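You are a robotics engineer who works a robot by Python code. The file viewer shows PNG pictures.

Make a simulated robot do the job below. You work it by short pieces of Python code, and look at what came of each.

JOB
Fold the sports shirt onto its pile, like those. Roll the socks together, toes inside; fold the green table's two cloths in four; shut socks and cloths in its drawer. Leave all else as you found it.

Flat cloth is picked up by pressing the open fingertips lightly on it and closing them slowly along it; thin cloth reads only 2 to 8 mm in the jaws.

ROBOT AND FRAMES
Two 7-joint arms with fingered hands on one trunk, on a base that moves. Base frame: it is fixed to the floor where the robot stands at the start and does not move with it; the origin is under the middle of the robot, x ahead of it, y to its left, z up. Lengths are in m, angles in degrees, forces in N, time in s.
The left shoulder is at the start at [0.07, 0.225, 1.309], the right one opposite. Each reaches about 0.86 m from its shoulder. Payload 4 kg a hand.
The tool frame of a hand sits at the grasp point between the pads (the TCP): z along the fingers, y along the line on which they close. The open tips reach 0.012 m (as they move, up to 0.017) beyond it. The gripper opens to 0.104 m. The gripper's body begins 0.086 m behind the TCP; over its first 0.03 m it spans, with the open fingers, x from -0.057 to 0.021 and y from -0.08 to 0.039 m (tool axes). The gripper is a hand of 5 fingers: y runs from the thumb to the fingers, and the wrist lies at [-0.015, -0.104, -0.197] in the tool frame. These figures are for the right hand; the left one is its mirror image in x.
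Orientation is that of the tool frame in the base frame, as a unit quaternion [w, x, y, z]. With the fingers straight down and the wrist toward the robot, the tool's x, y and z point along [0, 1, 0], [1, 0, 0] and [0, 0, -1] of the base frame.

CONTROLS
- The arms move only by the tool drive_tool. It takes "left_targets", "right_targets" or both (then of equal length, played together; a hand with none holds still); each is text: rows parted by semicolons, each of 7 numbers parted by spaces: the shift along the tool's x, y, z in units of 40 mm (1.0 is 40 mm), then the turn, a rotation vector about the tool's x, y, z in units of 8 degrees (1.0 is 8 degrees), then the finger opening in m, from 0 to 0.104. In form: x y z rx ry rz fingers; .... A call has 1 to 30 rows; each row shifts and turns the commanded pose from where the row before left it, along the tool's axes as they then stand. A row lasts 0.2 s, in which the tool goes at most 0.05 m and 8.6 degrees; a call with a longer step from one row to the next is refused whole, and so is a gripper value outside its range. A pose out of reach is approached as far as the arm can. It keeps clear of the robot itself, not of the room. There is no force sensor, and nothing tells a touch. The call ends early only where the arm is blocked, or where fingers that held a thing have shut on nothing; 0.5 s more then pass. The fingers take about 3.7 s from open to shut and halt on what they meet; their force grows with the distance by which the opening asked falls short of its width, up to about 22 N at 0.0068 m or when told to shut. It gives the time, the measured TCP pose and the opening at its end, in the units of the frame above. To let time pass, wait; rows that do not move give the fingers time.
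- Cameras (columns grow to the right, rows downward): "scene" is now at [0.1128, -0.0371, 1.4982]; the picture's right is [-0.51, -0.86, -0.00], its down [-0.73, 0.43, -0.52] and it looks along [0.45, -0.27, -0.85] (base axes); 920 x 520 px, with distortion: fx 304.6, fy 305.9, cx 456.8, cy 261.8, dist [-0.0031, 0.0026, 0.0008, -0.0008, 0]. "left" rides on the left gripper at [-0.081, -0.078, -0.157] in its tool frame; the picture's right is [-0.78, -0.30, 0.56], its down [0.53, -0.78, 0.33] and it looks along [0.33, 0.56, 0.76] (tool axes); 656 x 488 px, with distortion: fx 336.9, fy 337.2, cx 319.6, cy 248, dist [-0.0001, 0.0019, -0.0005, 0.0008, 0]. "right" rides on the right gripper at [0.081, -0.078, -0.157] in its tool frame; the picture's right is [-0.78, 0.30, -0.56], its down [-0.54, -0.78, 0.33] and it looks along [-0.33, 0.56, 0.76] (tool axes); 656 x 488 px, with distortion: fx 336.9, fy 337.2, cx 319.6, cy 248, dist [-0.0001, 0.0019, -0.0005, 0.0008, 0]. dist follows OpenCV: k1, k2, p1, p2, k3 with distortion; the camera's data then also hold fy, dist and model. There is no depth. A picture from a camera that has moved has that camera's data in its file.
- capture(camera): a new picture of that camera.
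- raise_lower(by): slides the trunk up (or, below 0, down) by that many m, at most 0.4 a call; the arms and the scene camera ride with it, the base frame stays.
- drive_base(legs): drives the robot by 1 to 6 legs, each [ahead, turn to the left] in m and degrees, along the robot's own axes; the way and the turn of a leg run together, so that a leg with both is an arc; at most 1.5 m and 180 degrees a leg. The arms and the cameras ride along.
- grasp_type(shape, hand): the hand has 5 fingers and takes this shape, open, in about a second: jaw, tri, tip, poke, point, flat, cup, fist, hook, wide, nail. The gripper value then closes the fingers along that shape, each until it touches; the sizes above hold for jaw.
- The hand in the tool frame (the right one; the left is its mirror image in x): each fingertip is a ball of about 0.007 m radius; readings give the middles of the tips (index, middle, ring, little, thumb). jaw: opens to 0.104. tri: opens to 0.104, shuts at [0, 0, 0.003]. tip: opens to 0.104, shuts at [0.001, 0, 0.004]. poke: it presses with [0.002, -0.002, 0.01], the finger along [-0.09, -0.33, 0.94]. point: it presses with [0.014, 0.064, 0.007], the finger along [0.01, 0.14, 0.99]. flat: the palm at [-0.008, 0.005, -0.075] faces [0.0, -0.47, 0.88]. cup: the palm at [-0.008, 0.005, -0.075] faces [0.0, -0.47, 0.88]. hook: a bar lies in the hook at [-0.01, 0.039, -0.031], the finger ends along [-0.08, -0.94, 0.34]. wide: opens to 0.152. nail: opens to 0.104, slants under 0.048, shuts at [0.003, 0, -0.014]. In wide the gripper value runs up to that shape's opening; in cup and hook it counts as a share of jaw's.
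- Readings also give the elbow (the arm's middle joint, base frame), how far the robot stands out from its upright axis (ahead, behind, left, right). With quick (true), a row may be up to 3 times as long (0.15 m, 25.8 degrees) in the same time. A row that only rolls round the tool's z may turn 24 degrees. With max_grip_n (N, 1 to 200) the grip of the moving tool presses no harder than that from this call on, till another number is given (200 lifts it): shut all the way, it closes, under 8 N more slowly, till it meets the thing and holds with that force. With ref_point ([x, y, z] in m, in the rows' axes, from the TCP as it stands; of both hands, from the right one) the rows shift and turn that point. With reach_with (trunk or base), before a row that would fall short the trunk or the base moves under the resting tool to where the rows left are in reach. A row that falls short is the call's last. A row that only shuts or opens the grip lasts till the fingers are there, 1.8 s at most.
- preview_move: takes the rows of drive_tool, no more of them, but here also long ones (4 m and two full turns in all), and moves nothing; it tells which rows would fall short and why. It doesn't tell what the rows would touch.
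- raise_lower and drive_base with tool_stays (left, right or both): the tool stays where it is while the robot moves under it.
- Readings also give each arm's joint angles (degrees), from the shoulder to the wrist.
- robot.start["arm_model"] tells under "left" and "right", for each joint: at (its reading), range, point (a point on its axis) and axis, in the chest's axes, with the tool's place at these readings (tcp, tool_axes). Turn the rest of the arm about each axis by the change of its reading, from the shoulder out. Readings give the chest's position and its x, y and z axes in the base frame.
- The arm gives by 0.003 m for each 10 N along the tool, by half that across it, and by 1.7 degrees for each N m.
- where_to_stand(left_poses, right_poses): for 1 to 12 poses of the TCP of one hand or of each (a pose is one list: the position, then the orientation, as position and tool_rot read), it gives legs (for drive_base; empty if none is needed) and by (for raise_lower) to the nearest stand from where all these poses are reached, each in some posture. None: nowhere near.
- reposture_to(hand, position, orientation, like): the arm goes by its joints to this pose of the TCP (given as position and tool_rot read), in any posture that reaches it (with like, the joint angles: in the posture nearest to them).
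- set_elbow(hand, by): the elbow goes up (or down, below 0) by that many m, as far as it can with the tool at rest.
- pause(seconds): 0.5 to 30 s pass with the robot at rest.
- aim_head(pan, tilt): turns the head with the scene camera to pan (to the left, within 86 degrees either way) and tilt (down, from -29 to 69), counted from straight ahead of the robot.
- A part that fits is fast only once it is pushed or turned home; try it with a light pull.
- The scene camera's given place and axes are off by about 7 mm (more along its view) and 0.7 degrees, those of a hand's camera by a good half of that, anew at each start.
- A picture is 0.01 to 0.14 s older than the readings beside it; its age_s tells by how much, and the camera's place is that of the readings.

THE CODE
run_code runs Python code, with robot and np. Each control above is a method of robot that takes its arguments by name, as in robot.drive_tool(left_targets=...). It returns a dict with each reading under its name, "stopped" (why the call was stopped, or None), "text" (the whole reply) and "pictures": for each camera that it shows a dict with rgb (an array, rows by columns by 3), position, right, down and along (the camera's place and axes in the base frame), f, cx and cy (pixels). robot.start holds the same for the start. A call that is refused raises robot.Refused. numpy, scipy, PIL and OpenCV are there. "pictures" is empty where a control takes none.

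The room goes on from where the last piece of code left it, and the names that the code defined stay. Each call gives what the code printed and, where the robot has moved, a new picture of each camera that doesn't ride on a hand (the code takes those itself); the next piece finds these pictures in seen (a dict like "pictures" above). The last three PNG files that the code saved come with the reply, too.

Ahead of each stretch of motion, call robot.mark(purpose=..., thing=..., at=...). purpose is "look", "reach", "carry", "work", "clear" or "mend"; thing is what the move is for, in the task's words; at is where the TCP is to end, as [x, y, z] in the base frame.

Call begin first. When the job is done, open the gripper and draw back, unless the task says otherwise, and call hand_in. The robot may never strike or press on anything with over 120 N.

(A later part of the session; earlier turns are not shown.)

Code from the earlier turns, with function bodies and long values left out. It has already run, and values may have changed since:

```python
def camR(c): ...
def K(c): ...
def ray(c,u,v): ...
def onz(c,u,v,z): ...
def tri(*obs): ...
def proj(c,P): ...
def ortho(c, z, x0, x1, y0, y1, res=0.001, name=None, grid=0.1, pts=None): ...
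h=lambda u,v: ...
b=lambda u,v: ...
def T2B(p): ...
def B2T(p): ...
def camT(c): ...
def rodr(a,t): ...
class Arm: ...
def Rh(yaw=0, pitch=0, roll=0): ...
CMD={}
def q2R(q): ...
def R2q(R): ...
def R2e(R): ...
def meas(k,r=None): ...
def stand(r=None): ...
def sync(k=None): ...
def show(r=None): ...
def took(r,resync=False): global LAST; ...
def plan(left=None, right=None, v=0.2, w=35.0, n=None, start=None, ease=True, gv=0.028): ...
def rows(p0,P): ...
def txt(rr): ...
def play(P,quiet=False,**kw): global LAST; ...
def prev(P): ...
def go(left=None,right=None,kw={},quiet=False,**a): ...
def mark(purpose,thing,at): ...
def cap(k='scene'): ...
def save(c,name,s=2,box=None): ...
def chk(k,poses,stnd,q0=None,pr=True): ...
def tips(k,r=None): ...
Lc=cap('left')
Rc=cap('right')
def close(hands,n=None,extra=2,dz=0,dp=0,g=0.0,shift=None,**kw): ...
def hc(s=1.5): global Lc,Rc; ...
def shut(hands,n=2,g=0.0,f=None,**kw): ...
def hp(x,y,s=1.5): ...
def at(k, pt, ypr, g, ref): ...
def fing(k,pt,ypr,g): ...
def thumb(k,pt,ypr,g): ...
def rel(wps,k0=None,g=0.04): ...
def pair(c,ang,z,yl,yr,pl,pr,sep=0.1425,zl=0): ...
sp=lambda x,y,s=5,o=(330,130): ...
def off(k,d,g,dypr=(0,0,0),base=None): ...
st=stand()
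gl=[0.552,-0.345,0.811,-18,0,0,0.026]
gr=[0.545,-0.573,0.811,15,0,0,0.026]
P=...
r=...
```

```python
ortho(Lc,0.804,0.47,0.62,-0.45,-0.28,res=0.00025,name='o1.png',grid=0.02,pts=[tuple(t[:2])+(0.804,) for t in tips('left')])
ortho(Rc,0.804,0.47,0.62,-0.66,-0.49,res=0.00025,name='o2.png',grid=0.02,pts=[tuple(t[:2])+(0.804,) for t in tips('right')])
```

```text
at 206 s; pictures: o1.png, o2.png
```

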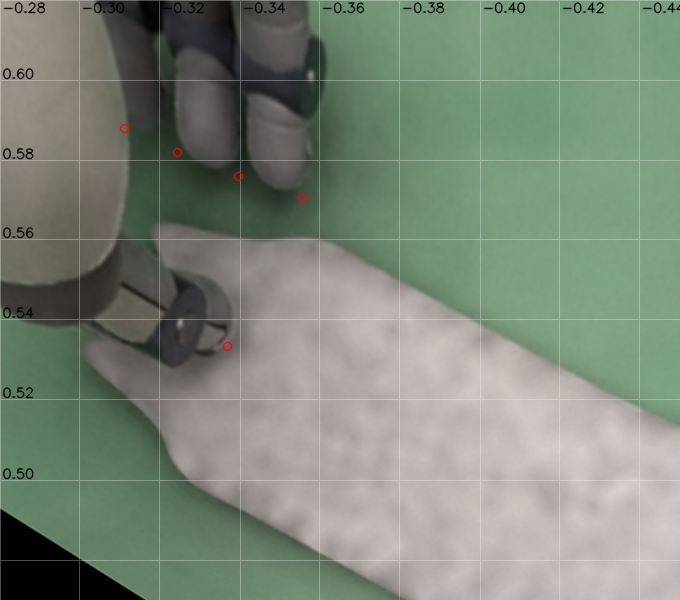

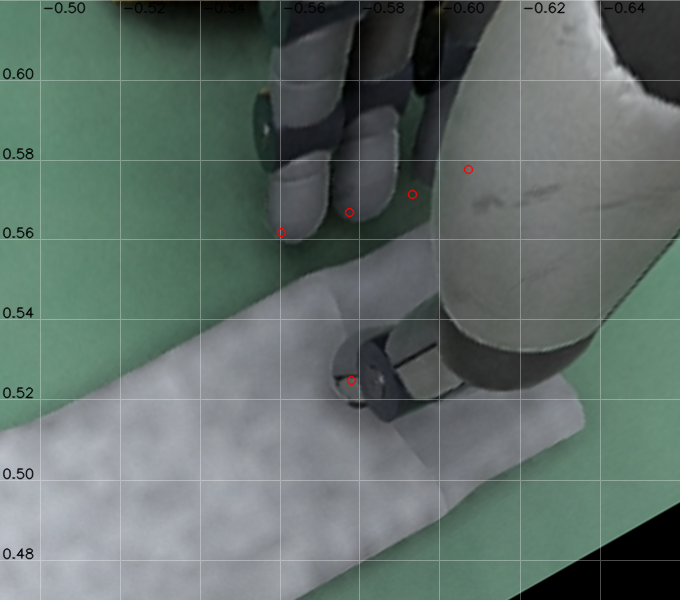

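```python
go(left=[[0.552,-0.349,0.812,-18,0,0,0.026]],right=[[0.544,-0.574,0.8115,15,0,0,0.026]],v=0.05,quiet=True)
print(meas('left'),meas('right'))
shut(['left','right'],n=2,f=7.5)
mark('carry','far sock',[0.426,-0.349,0.82])
r=go(left=[off('left',[-0.005,-0.001,0.03],0),off('left',[-0.055,-0.002,0.115],0)],right=[off('right',[-0.005,0.001,0.03],0),off('right',[-0.055,0.002,0.115],0)],v=0.12)
hc()
```

```text
[  0.5533  -0.348    0.8127 -18.0309   0.162    0.0034   0.0269] [ 0.5444 -0.573   0.8128 15.3225 -0.1562  0.0432  0.0276]
t 209.8 stopped None stand [ 0.0233 -0.7445  1.31   17.8485] out [0.68, 0.27, 0.47, 0.31]
  left [  0.5533  -0.3481   0.8132 -18.0307   0.2447  -0.0758   0.    ] err [0.0013 0.0009 0.0012] q [61.0, 36.3, -96.1, 62.0, 87.9, -22.1, -13.0] elb [ 0.198 -0.264  1.173]
  right [ 0.5443 -0.573   0.8138 14.9104 -0.1137  0.199   0.    ] err [0.0003 0.001  0.0023] q [24.6, 2.0, -47.3, 77.0, -9.3, -68.6, 52.9] elb [ 0.302 -0.888  1.015]
left tips [[-0.0058, 0.0019, 0.0038], [0.0124, 0.0015, 0.0041], [0.0283, 0.0001, -0.0001], [0.0427, 0.0011, -0.0124], [0.0005, -0.0103, 0.0041]]
right tips [[0.0063, 0.0043, 0.0041], [-0.011, 0.0009, 0.004], [-0.027, -0.001, 0.0], [-0.0426, 0.0024, -0.0121], [0.0005, -0.0079, 0.0044]]
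t 211.8 stopped None stand [ 0.025  -0.7437  1.3093 17.8485] out [0.63, 0.27, 0.55, 0.31]
  left [  0.4992  -0.3497   0.9254 -17.8688   0.0032  -0.162    0.    ] err [ 0.0022  0.0013 -0.0016] q [72.0, 53.8, -97.8, 92.4, 71.2, -31.7, 10.4] elb [ 0.135 -0.205  1.241]
  right [ 0.4906 -0.5711  0.9257 14.9103 -0.1564  0.0427  0.    ] err [ 0.0016  0.0009 -0.0008] q [23.9, 1.6, -48.3, 100.4, -9.7, -91.9, 50.0] elb [ 0.298 -0.887  1.013]
at 212 s; pictures: scene, h.png
```

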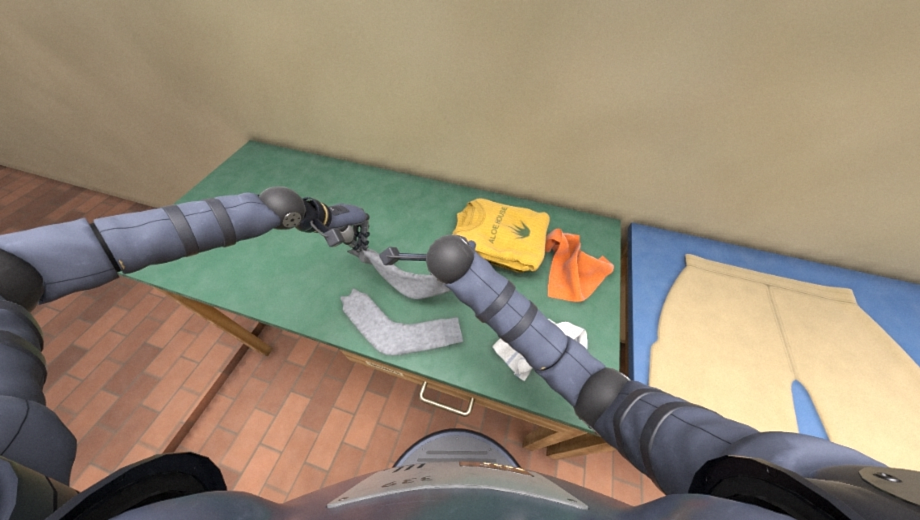

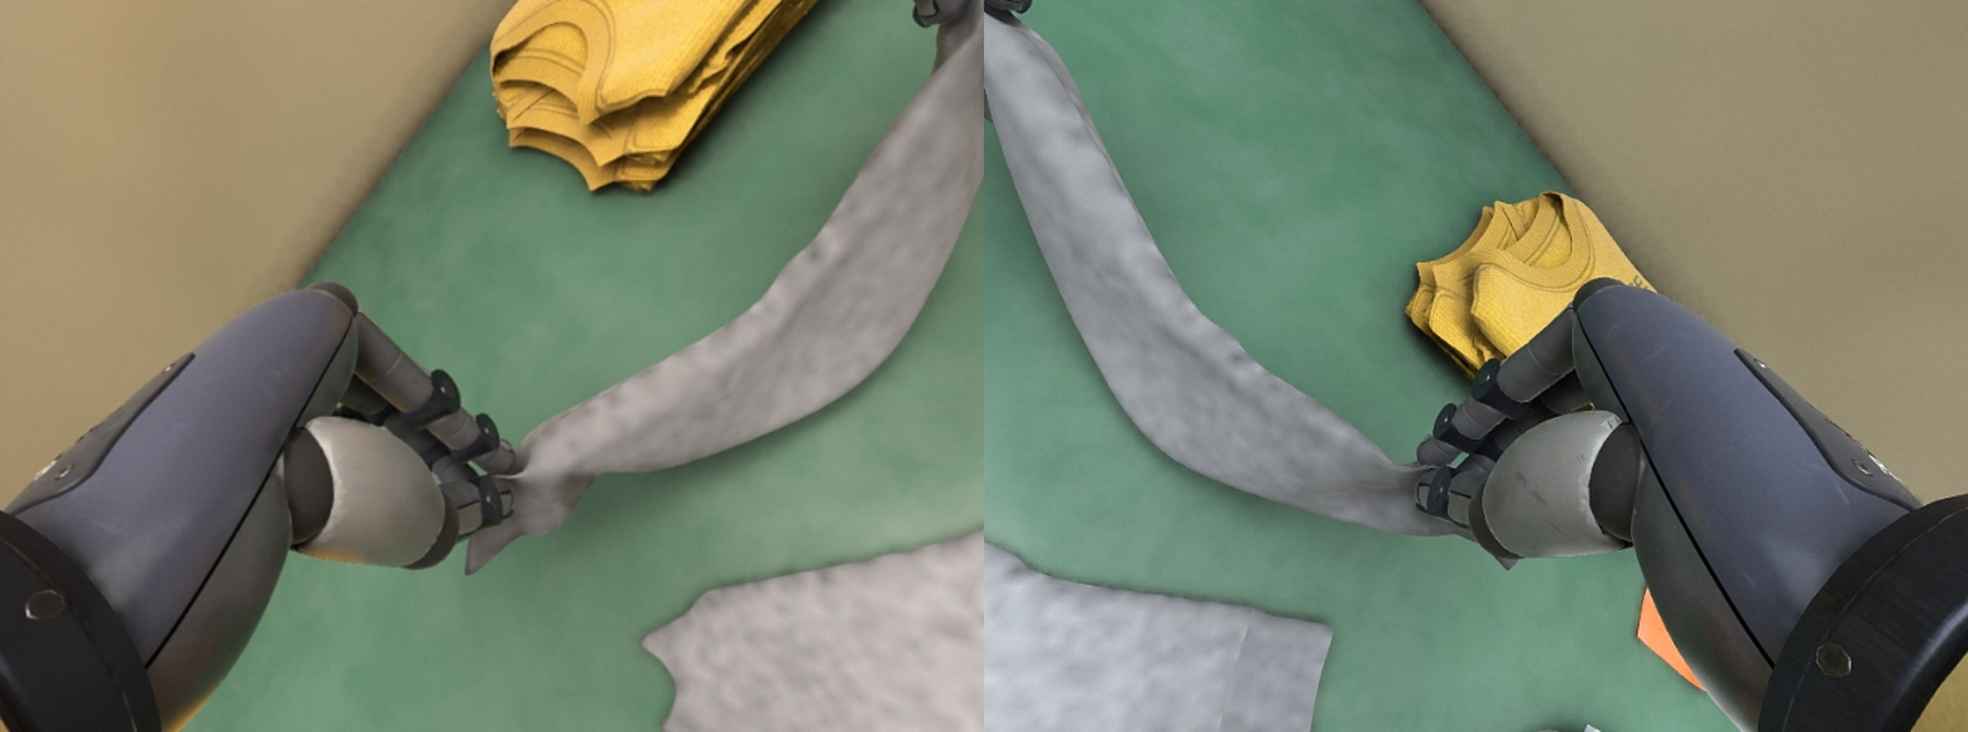

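```python
print(tri(hp(880,365),hp(1150,445)))
print(tri(hp(845,395),hp(1115,395)))
print(tri(hp(762,298),hp(1200,315)))
print(tri(hp(815,240),hp(1245,358)))
S=cap('scene'); save(S,'s.png',4,box=(320,200,520,380))
ortho(Lc,0.81,0.35,0.62,-0.66,-0.28,res=0.0005,name='o1.png',grid=0.05)
ortho(Rc,0.81,0.35,0.62,-0.66,-0.28,res=0.0005,name='o2.png',grid=0.05)
```

```text
(array([ 0.447 , -0.4833,  0.8284]), [0.0016, 0.0016])
(array([ 0.4469, -0.4614,  0.8453]), [0.0004, 0.0004])
(array([ 0.4795, -0.4647,  0.8886]), [0.0012, 0.0012])
(array([ 0.4766, -0.4883,  0.8963]), [0.0015, 0.0015])
at 214 s; pictures: s.png, o1.png, o2.png
```

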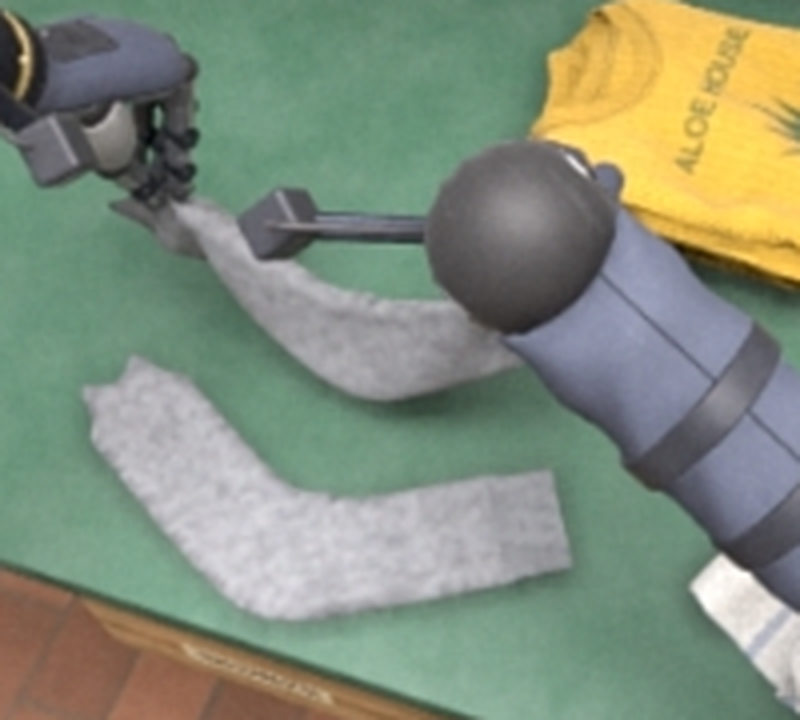

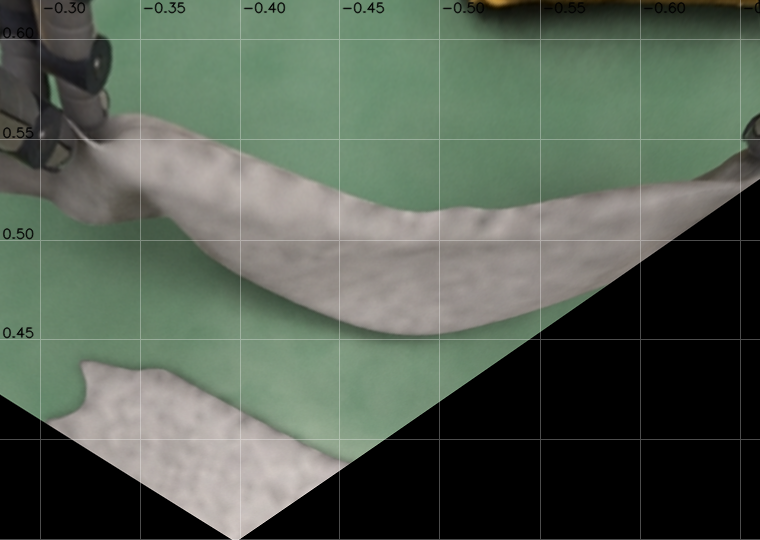

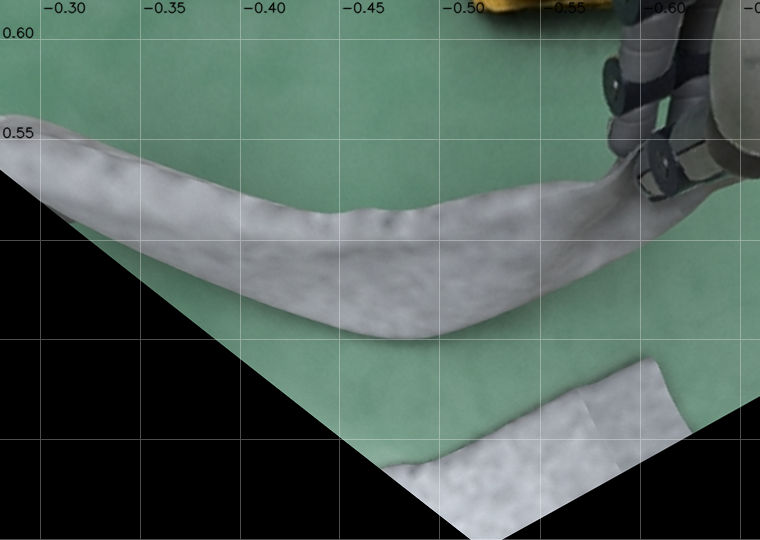

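```python
def both(du,z,p,g=0,dv=0):
    return [0.552+du,-0.350+dv,z,-18,p,0,g],[0.544+du,-0.573+dv,z,15,p,0,g]
W=[both(-0.12,0.94,0),both(-0.186,0.932,0),both(-0.190,0.912,0)]
P=plan(left=[w[0] for w in W],right=[w[1] for w in W],v=0.13)
r=prev(P); print('every row' in r['text'])
play(P)
hc()
```

```text
every row is in reach
left fingertips at the last pose, as now bent (base frame): [[0.446, -0.245, 0.907], [0.447, -0.227, 0.907], [0.445, -0.211, 0.911], [0.447, -0.197, 0.923], [0.434, -0.237, 0.907]]
right fingertips at the last pose, as now bent (base frame): [[0.497, -0.449, 0.907], [0.503, -0.465, 0.906], [0.51, -0.479, 0.911], [0.52, -0.492, 0.923], [0.489, -0.46, 0.907]]
True
t 215.8 stopped None stand [ 0.0248 -0.7438  1.3103 17.8437] out [0.5, 0.27, 0.6, 0.31]
  left [  0.3632  -0.3492   0.9105 -18.0313  -0.1551  -0.3275   0.    ] err [ 0.0012  0.0008 -0.0015] q [62.5, 73.2, -97.8, 114.6, 51.8, -27.6, 22.9] elb [ 0.023 -0.182  1.255]
  right [ 0.3549 -0.5722  0.9113 14.9105 -0.2133  0.1422  0.    ] err [ 0.0009  0.0008 -0.0007] q [12.4, 0.8, -62.7, 111.6, -22.4, -100.1, 59.5] elb [ 0.233 -0.9    0.99 ]
at 216 s; pictures: scene, h.png
```

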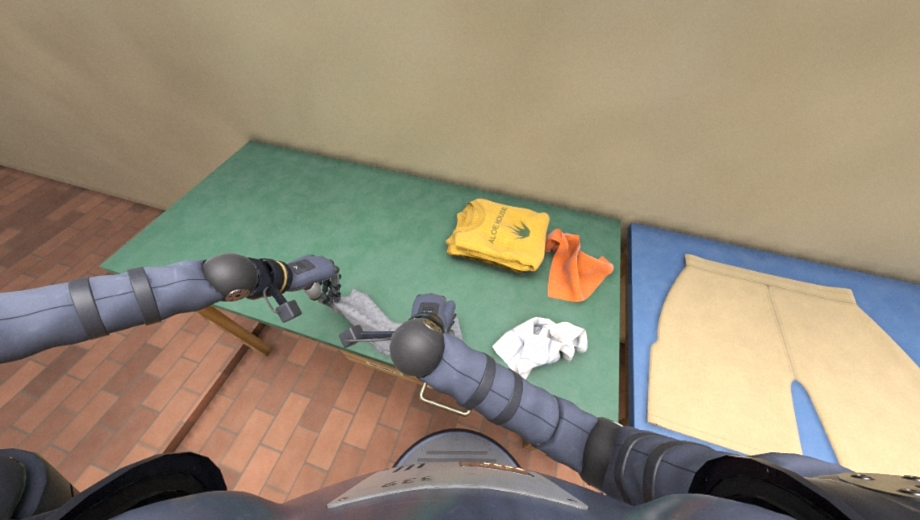

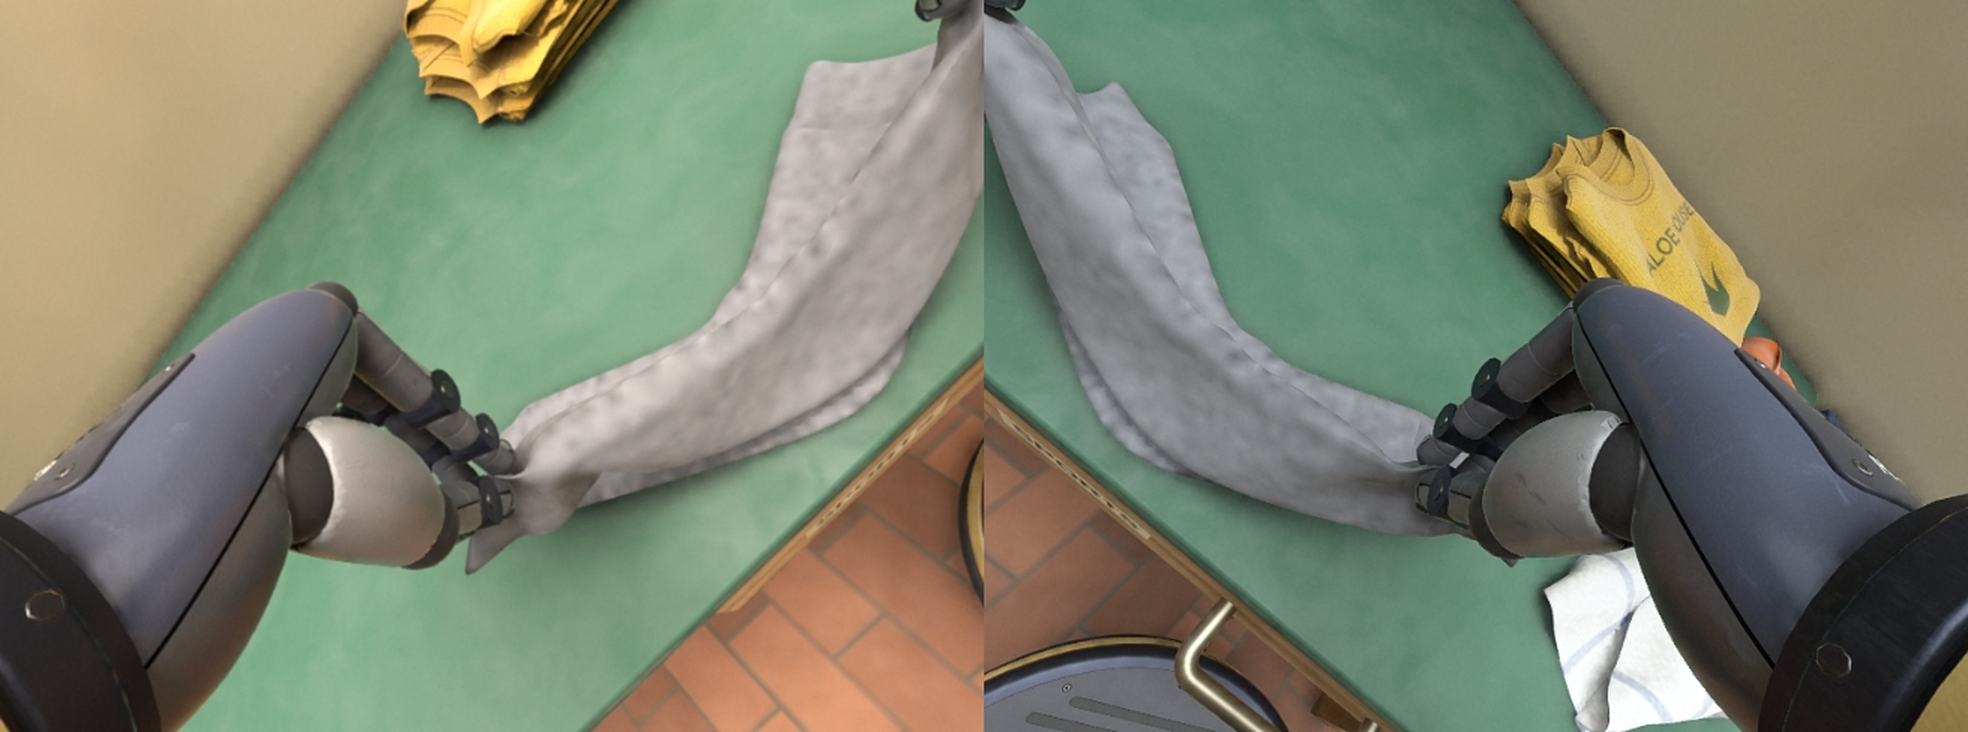

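```python
W=[both(-0.196,0.902,-2),both(-0.168,0.878,-8),both(-0.143,0.848,-15),both(-0.126,0.824,-20)]
P=plan(left=[w[0] for w in W],right=[w[1] for w in W],v=0.09)
r=prev(P); print('every row' in r['text'])
play(P)
hc()
```

```text
every row is in reach
left fingertips at the last pose, as now bent (base frame): [[0.507, -0.227, 0.818], [0.507, -0.209, 0.818], [0.507, -0.193, 0.823], [0.512, -0.18, 0.834], [0.495, -0.22, 0.822]]
right fingertips at the last pose, as now bent (base frame): [[0.557, -0.432, 0.818], [0.563, -0.448, 0.818], [0.571, -0.462, 0.823], [0.585, -0.472, 0.834], [0.55, -0.443, 0.822]]
True
t 218.3 stopped None stand [ 0.0253 -0.7439  1.3096 17.8437] out [0.58, 0.27, 0.53, 0.31]
  left [  0.4273  -0.3491   0.822  -17.8023 -20.0319   0.1046   0.    ] err [ 0.0013  0.0009 -0.002 ] q [66.2, 46.9, -103.3, 85.1, 70.3, -42.2, 11.4] elb [ 0.159 -0.225  1.209]
  right [  0.4196  -0.5727   0.8227  14.9806 -20.3287   0.0704   0.    ] err [ 0.0016  0.0003 -0.0013] q [20.2, -0.9, -48.9, 87.0, 1.6, -90.5, 51.7] elb [ 0.275 -0.879  1.005]
at 218 s; pictures: scene, h.png
```

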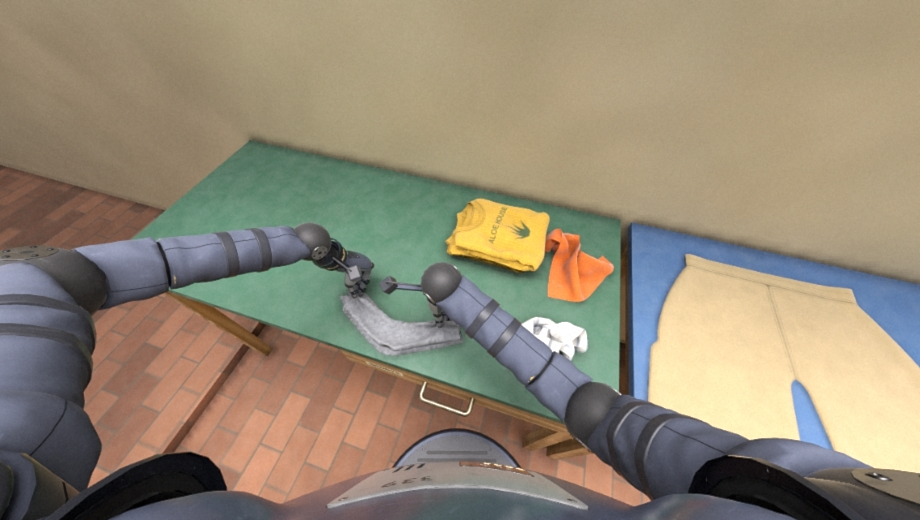

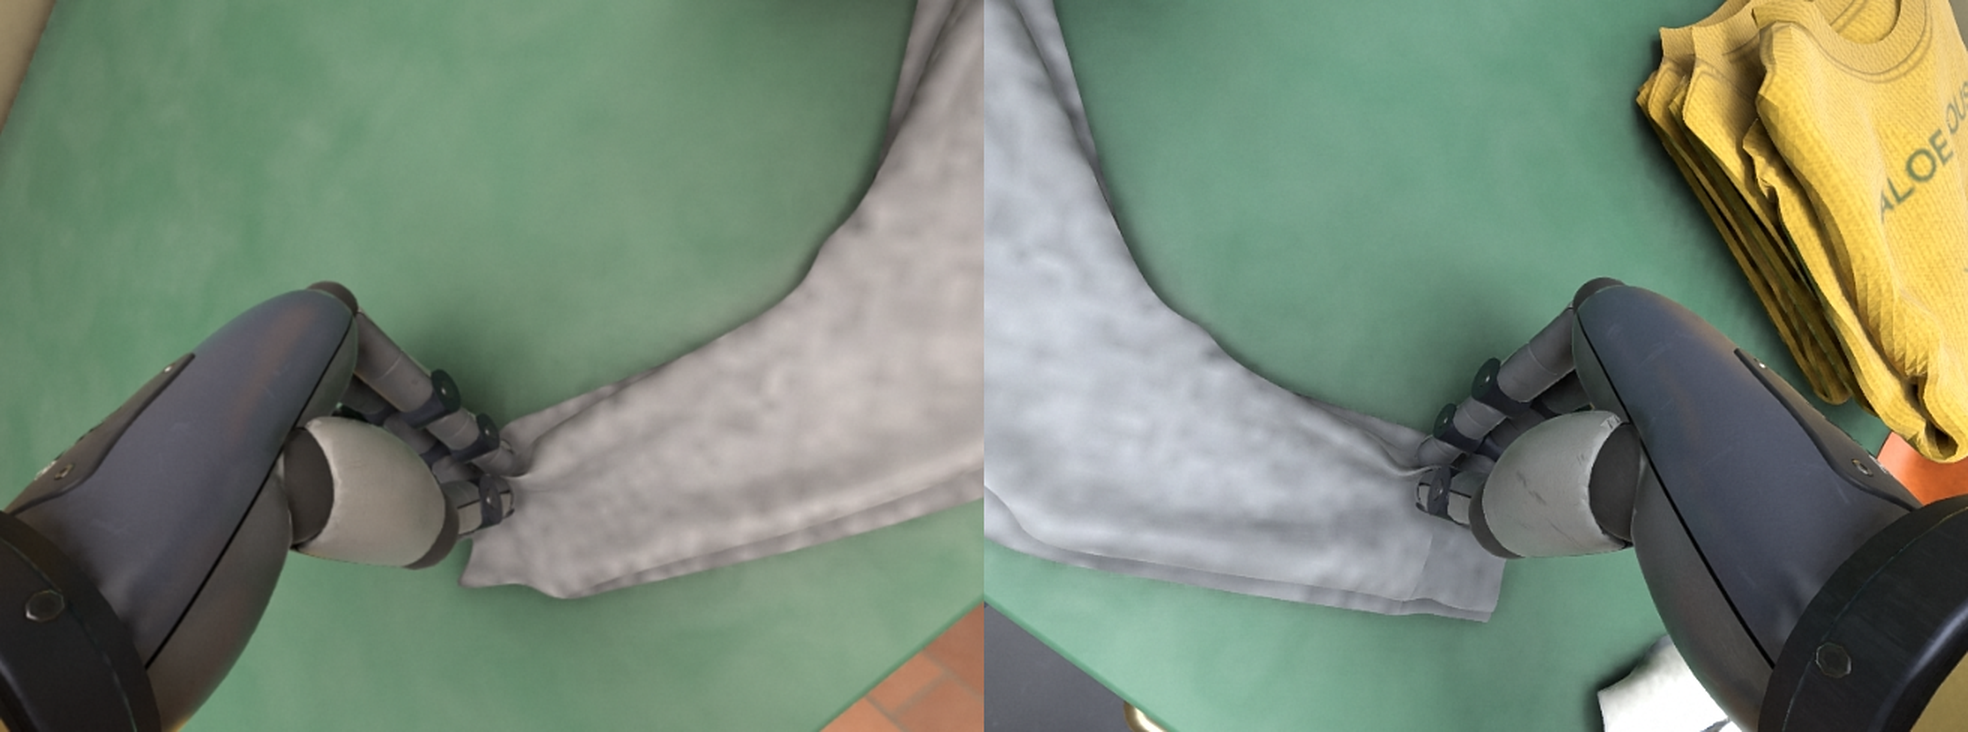

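```python
mark('clear','far sock',[0.44,-0.33,0.92])
W=[both(-0.124,0.826,-20,0.024),both(-0.118,0.85,-14,0.03)]
L=[w[0] for w in W]+[[0.46,-0.30,0.93,-30,0,0,0.03]]
R=[w[1] for w in W]+[[0.42,-0.56,0.92,35,-5,0,0.03]]
go(left=L,right=R,v=0.14)
hc()
```

```text
t 222.2 stopped None stand [ 0.0248 -0.7437  1.3105 17.8437] out [0.62, 0.27, 0.57, 0.31]
  left [  0.4616  -0.2983   0.9279 -30.1415   0.0701   0.0906   0.0301] err [ 0.0016  0.0017 -0.0021] q [69.6, 60.9, -94.6, 88.6, 99.3, -33.4, -30.7] elb [ 0.096 -0.192  1.247]
  right [ 0.4216 -0.5595  0.919  34.9919 -5.1096 -0.0045  0.0283] err [ 0.0016  0.0005 -0.001 ] q [23.4, 4.9, -54.3, 106.2, 2.1, -90.7, 39.6] elb [ 0.299 -0.905  1.012]
at 222 s; pictures: scene, h.png
```

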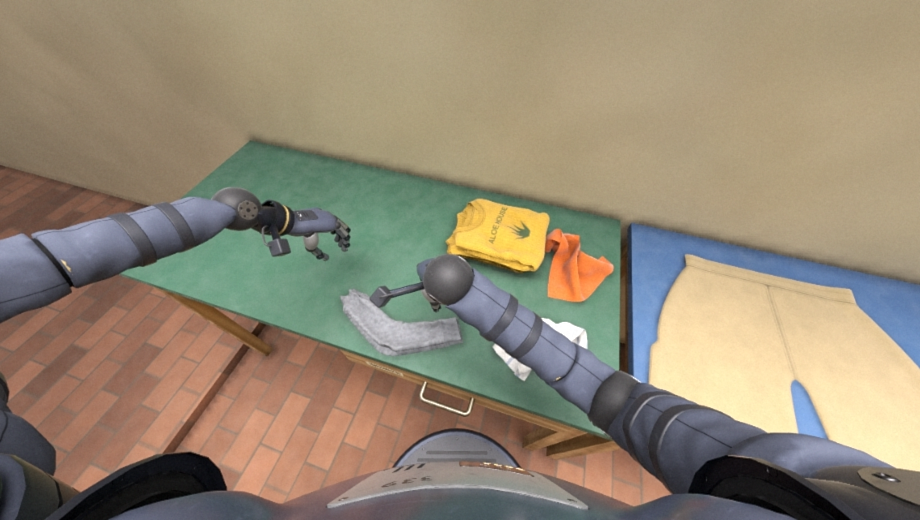

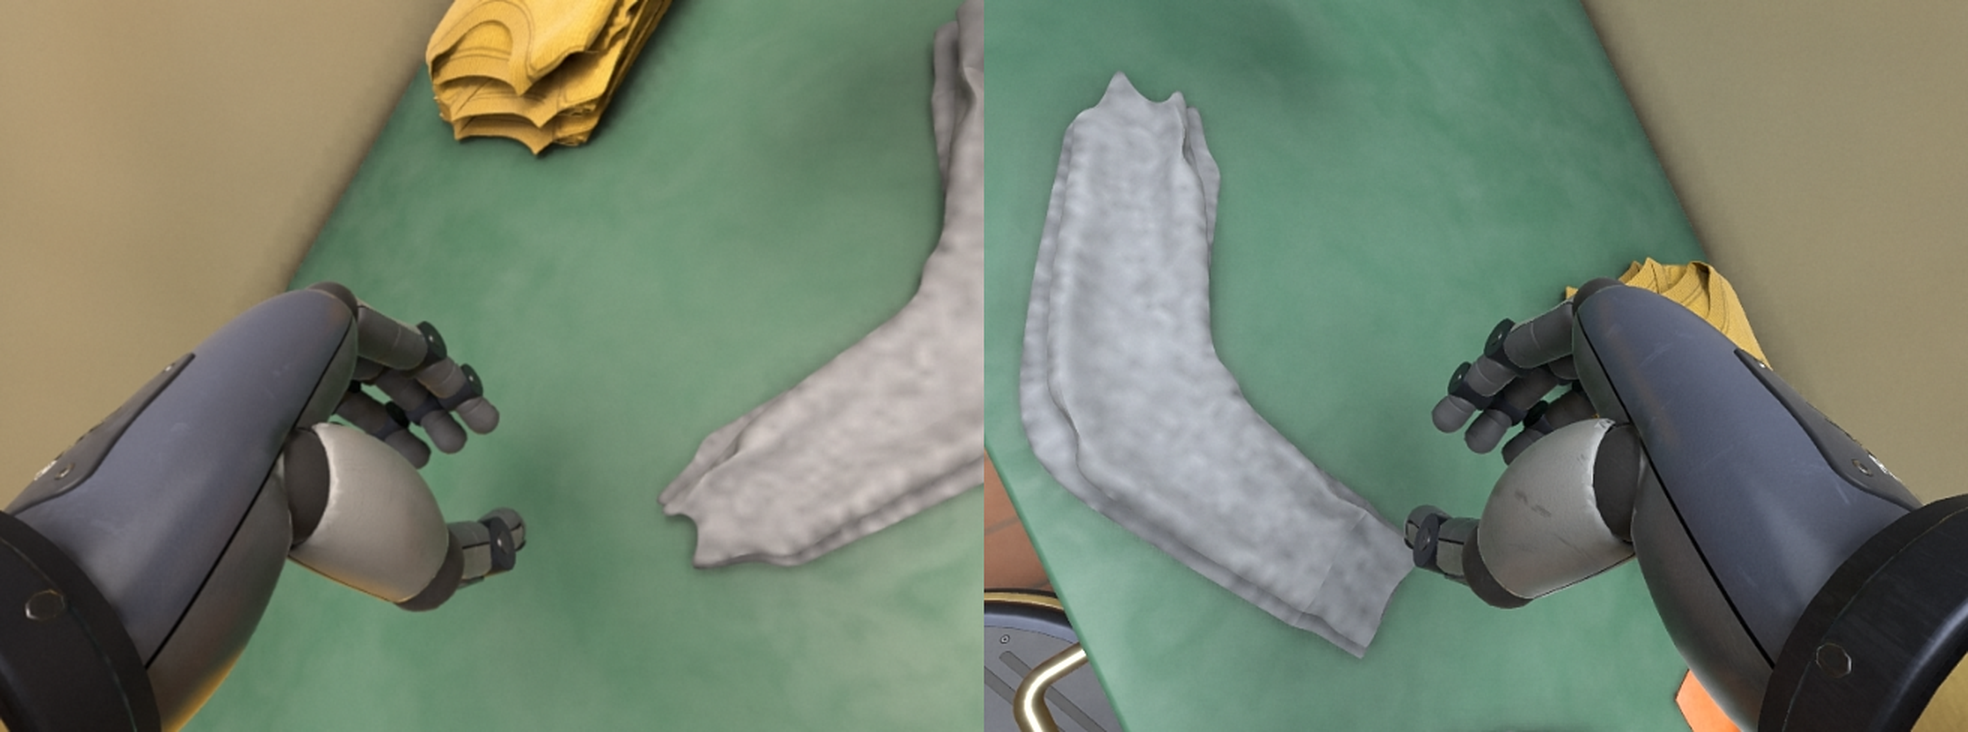

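```python
ortho(Rc,0.808,0.27,0.50,-0.68,-0.26,res=0.0004,name='o1.png',grid=0.02)
poses=[[0.405,-0.315,0.812,62,-15,0,0.03],[0.38,-0.36,0.86,62,10,0,0],[0.36,-0.40,0.83,62,35,0,0],[0.37,-0.39,0.82,62,-45,0,0],[0.35,-0.44,0.82,80,-45,0,0],[0.36,-0.52,0.83,100,35,0,0],[0.37,-0.52,0.82,118,-40,0,0],[0.41,-0.6,0.83,118,35,0,0]]
for st in ([0.025,-0.744,1.31,50],[0.06,-0.69,1.31,55],[0.05,-0.66,1.28,65],[0.05,-0.70,1.26,50]):
    print(st); chk('right',poses,st)
```

```text
[0.025, -0.744, 1.31, 50]
right [  0.405  -0.315   0.812  62.    -15.      0.   ] err 0.000 0.0 d 0.567 [ 41.   6. -56.  63.  24. -67.  34.] elb [ 0.4  -0.67  1.07]
right [ 0.38 -0.36  0.86 62.   10.    0.  ] err 0.000 0.0 d 0.450 [ 25.  20. -58.  98.  -4. -62.  53.] elb [ 0.41 -0.79  1.03]
right [ 0.36 -0.4   0.83 62.   35.    0.  ] err 0.000 0.0 d 0.456 [  3.  21. -54.  96. -57. -41.  83.] elb [ 0.34 -0.88  1.  ]
right [  0.37  -0.39   0.82  62.   -45.     0.  ] err 0.000 0.0 d 0.593 [ 52.   5. -70.  52.  55. -85.  31.] elb [ 0.42 -0.64  1.11]
right [  0.35  -0.44   0.82  80.   -45.     0.  ] err 0.000 0.0 d 0.551 [ 55.  13. -85.  69.  62. -82.  28.] elb [ 0.45 -0.67  1.12]
right [  0.36  -0.52   0.83 100.    35.     0.  ] err 0.000 0.0 d 0.431 [ -5.  47. -44. 103. -18.   9.  45.] elb [ 0.41 -0.99  1.07]
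right [  0.37  -0.52   0.82 118.   -40.     0.  ] err 0.000 0.0 d 0.469 [ 58.  27. -97.  93.  59. -74.   5.] elb [ 0.51 -0.72  1.15]
right [  0.41  -0.6    0.83 118.    35.     0.  ] err 0.000 0.0 d 0.472 [ 37.  65. -97.  92.  20.  37.  21.] elb [ 0.52 -0.95  1.18]
[0.06, -0.69, 1.31, 55]
right [  0.405  -0.315   0.812  62.    -15.      0.   ] err 0.000 0.0 d 0.497 [ 29.  17. -51.  85.  18. -75.  41.] elb [ 0.44 -0.67  1.03]
right [ 0.38 -0.36  0.86 62.   10.    0.  ] err 0.000 0.0 d 0.390 [ 12.  27. -53. 112. -12. -67.  55.] elb [ 0.44 -0.78  1.02]
right [ 0.36 -0.4   0.83 62.   35.    0.  ] err 0.000 0.0 d 0.419 [ -8.  27. -52. 106. -66. -47.  88.] elb [ 0.38 -0.87  1.01]
right [  0.37  -0.39   0.82  62.   -45.     0.  ] err 0.000 0.0 d 0.522 [ 44.  21. -70.  78.  54. -88.  45.] elb [ 0.49 -0.63  1.09]
right [  0.35  -0.44   0.82  80.   -45.     0.  ] err 0.000 0.0 d 0.482 [ 51.  26. -87.  90.  60. -82.  41.] elb [ 0.52 -0.64  1.12]
right [  0.36  -0.52   0.83 100.    35.     0.  ] err 0.000 0.0 d 0.401 [-36.  32. -12. 110. -62.  22.  73.] elb [ 0.34 -0.98  1.07]
right [  0.37  -0.52   0.82 118.   -40.     0.  ] err 0.000 0.0 d 0.405 [ 49.  37. -93. 109.  49. -79.  15.] elb [ 0.55 -0.7   1.13]
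right [  0.41  -0.6    0.83 118.    35.     0.  ] err 0.000 0.0 d 0.444 [ 10.  73. -79. 100.  23.  40.   9.] elb [ 0.55 -0.92  1.2 ]
[0.05, -0.66, 1.28, 65]
right [  0.405  -0.315   0.812  62.    -15.      0.   ] err 0.000 0.0 d 0.426 [ 19.  32. -42. 104.  21. -80.  46.] elb [ 0.48 -0.66  1.01]
right [ 0.38 -0.36  0.86 62.   10.    0.  ] err 0.000 0.0 d 0.321 [ -0.  40. -43. 127. -12. -71.  61.] elb [ 0.47 -0.76  1.02]
right [ 0.36 -0.4   0.83 62.   35.    0.  ] err 0.000 0.0 d 0.365 [-19.  38. -48. 118. -68. -56.  94.] elb [ 0.43 -0.84  1.02]
right [  0.37  -0.39   0.82  62.   -45.     0.  ] err 0.000 0.0 d 0.450 [ 40.  41. -67.  98.  59. -88.  54.] elb [ 0.54 -0.62  1.08]
right [  0.35  -0.44   0.82  80.   -45.     0.  ] err 0.000 0.0 d 0.410 [ 48.  45. -84. 108.  60. -82.  50.] elb [ 0.56 -0.62  1.11]
right [  0.36  -0.52   0.83 100.    35.     0.  ] err 0.000 0.0 d 0.371 [  -2.   75.  -81.  116. -103.  -48.  139.] elb [ 0.57 -0.82  1.17]
right [  0.37  -0.52   0.82 118.   -40.     0.  ] err 0.000 0.0 d 0.336 [ 42.  55. -87. 124.  47. -79.  21.] elb [ 0.58 -0.68  1.13]
right [  0.41  -0.6    0.83 118.    35.     0.  ] err 0.000 0.0 d 0.426 [ 11.  85. -97. 104.  43.  55. -10.] elb [ 0.58 -0.82  1.23]
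[0.05, -0.7, 1.26, 50]
right [  0.405  -0.315   0.812  62.    -15.      0.   ] err 0.000 0.0 d 0.500 [ 37.  13. -56.  85.  23. -80.  40.] elb [ 0.45 -0.67  1.01]
right [ 0.38 -0.36  0.86 62.   10.    0.  ] err 0.000 0.0 d 0.382 [ 23.  25. -59. 114.  -4. -74.  54.] elb [ 0.45 -0.77  0.98]
right [ 0.36 -0.4   0.83 62.   35.    0.  ] err 0.000 0.0 d 0.389 [  1.  29. -59. 112. -53. -51.  78.] elb [ 0.39 -0.87  0.96]
right [  0.37  -0.39   0.82  62.   -45.     0.  ] err 0.000 0.0 d 0.526 [ 55.  16. -78.  77.  63. -89.  46.] elb [ 0.5  -0.64  1.08]
right [  0.35  -0.44   0.82  80.   -45.     0.  ] err 0.000 0.0 d 0.484 [ 62.  21. -93.  89.  68. -83.  41.] elb [ 0.52 -0.64  1.11]
right [  0.36  -0.52   0.83 100.    35.     0.  ] err 0.000 0.0 d 0.366 [-22.  50. -29. 118. -57.   7.  82.] elb [ 0.41 -1.    1.05]
right [  0.37  -0.52   0.82 118.   -40.     0.  ] err 0.000 0.0 d 0.400 [  62.   33. -100.  110.   59.  -79.   15.] elb [ 0.55 -0.7   1.12]
right [  0.41  -0.6    0.83 118.    35.     0.  ] err 0.000 0.0 d 0.413 [ 32.  77. -94. 107.  19.  34.  18.] elb [ 0.54 -0.96  1.18]
at 222 s; pictures: o1.png
```

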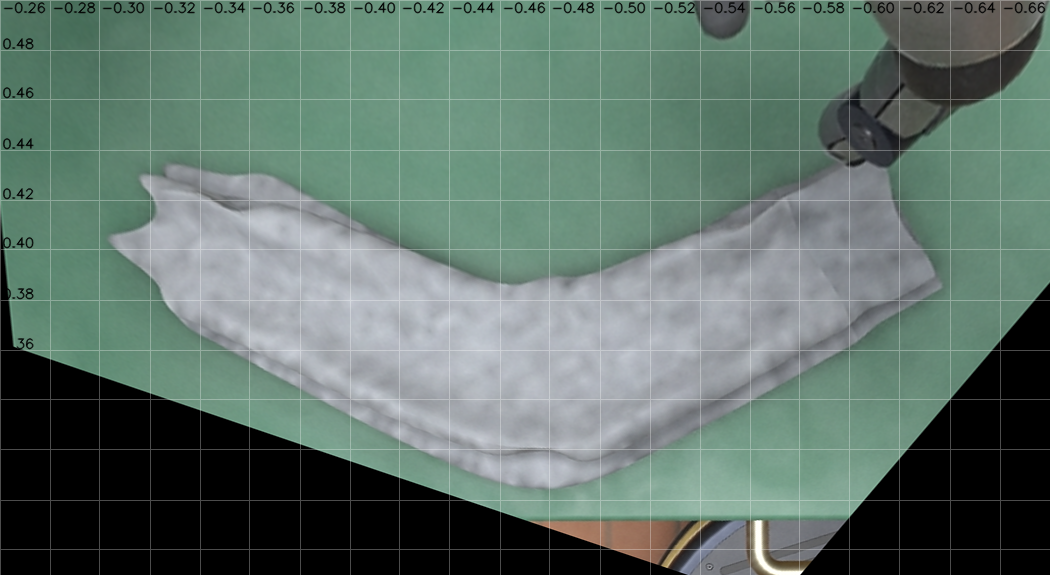

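```python
mark('reach','socks',[0.399,-0.32,0.83])
took(robot.drive_base(legs=[[0.0,34]]))
print(stand(),meas('left'),meas('right'))
d1=np.array([np.cos(np.radians(-118)),np.sin(np.radians(-118))]); n1=np.array([d1[1],-d1[0]])  # n1: toward the near (outer) side
toe=np.array([0.405,-0.303])
def foot(s,l=0): return toe+s*d1+l*n1
print(n1,foot(0.018,0.001))
p=foot(0.018,0.001)
P=plan(left=[[0.27,-0.16,0.86,-15,28,0,0.03]],right=[[p[0]-0.01,p[1]-0.01,0.87,62,-5,0,0.03],[p[0],p[1],0.83,62,-5,0,0.03]],v=0.16)
r=prev(P); print('every row' in r['text'])
```

```text
t 224.3 stopped None stand [ 0.0258 -0.7439  1.3104 51.476 ] out [0.62, 0.27, 0.57, 0.31]
  left [ 0.1435 -0.1313  0.9281  3.6178 -0.0664  0.0934  0.0301] err [-0.3165  0.1687 -0.0019] q [69.6, 60.7, -94.5, 88.6, 99.1, -33.4, -30.5] elb [-0.221 -0.245  1.247]
  right [ 0.2535 -0.3705  0.919  68.5477 -5.1617 -0.0344  0.0283] err [-0.1665  0.1895 -0.001 ] q [23.4, 4.8, -54.2, 106.2, 2.0, -90.9, 39.7] elb [ 0.341 -0.726  1.012]
[ 0.0258 -0.7439  1.3104 51.476 ] [ 0.1435 -0.1313  0.9281  3.6178 -0.0664  0.0934  0.0301] [ 0.2535 -0.3705  0.919  68.5477 -5.1617 -0.0344  0.0283]
[-0.8829  0.4695] [ 0.3957 -0.3184]
Traceback (most recent call last):
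  File "code77", line 9, in <module>
    P=plan(left=[[0.27,-0.16,0.86,-15,28,0,0.03]],right=[[p[0]-0.01,p[1]-0.01,0.87,62,-5,0,0.03],[p[0],p[1],0.83,62,-5,0,0.03]],v=0.16)
  File "code8", line 40, in plan
    assert len(a)==m
           ^^^^^^^^^
AssertionError
at 224 s; pictures: scene
```

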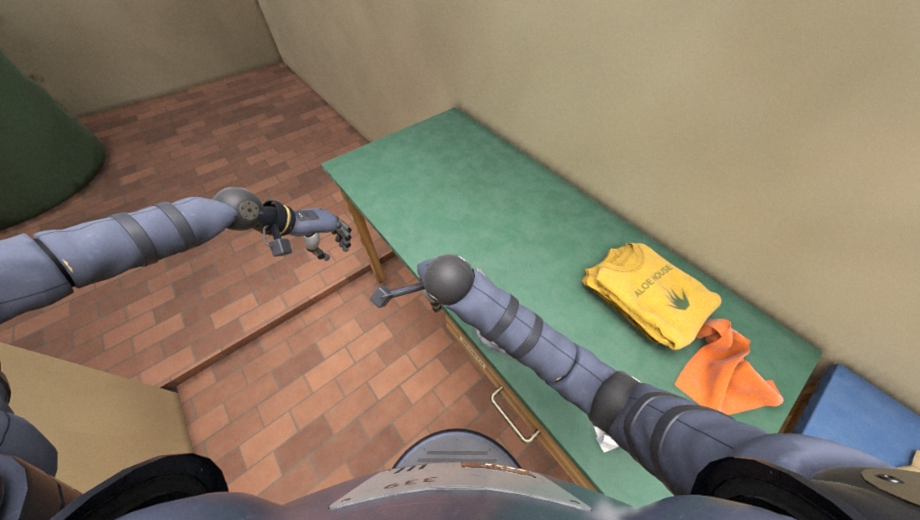

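```python
sync(); print(CMD)
P=plan(left=[[0.21,-0.15,0.89,-7,15,0,0.03],[0.24,-0.17,0.86,-15,26,0,0.03]],right=[[p[0]-0.02,p[1]-0.012,0.875,62,-5,0,0.03],[p[0],p[1],0.832,62,-5,0,0.03]],v=0.16)
r=prev(P); print('every row' in r['text'])
if 'every row' in r['text']:
    play(P); hc()
    ortho(Rc,0.806,0.33,0.47,-0.42,-0.26,res=0.00025,name='o2.png',grid=0.02,pts=[tuple(t[:2])+(0.806,) for t in tips('right')])
```

```text
{'left': array([ 0.1435, -0.1313,  0.9281,  3.6178, -0.0664,  0.0934,  0.03  ]), 'right': array([ 0.2535, -0.3705,  0.919 , 68.5477, -5.1617, -0.0344,  0.03  ])}
every row is in reach
left fingertips at the last pose, as now bent (base frame): [[0.298, -0.105, 0.866], [0.298, -0.088, 0.866], [0.296, -0.071, 0.87], [0.293, -0.056, 0.883], [0.257, -0.1, 0.847]]
right fingertips at the last pose, as now bent (base frame): [[0.465, -0.178, 0.826], [0.482, -0.182, 0.826], [0.497, -0.185, 0.83], [0.514, -0.185, 0.842], [0.463, -0.222, 0.831]]
True
t 226.6 stopped None stand [ 0.0253 -0.7436  1.3105 51.4452] out [0.64, 0.27, 0.5, 0.33]
  left [  0.2402  -0.1705   0.8602 -14.8767  26.0668  -0.2506   0.0301] err [ 0.0002 -0.0005  0.0002] q [41.4, 40.8, -62.5, 61.2, 136.1, -44.7, -95.9] elb [-0.154 -0.282  1.121]
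  right [ 0.3959 -0.3188  0.8319 61.8632 -4.9376 -0.1965  0.0283] err [ 0.0002 -0.0004 -0.0001] q [28.9, 7.4, -44.8, 78.5, 7.6, -67.6, 33.6] elb [ 0.374 -0.713  1.029]
at 227 s; pictures: scene, h.png, o2.png
```

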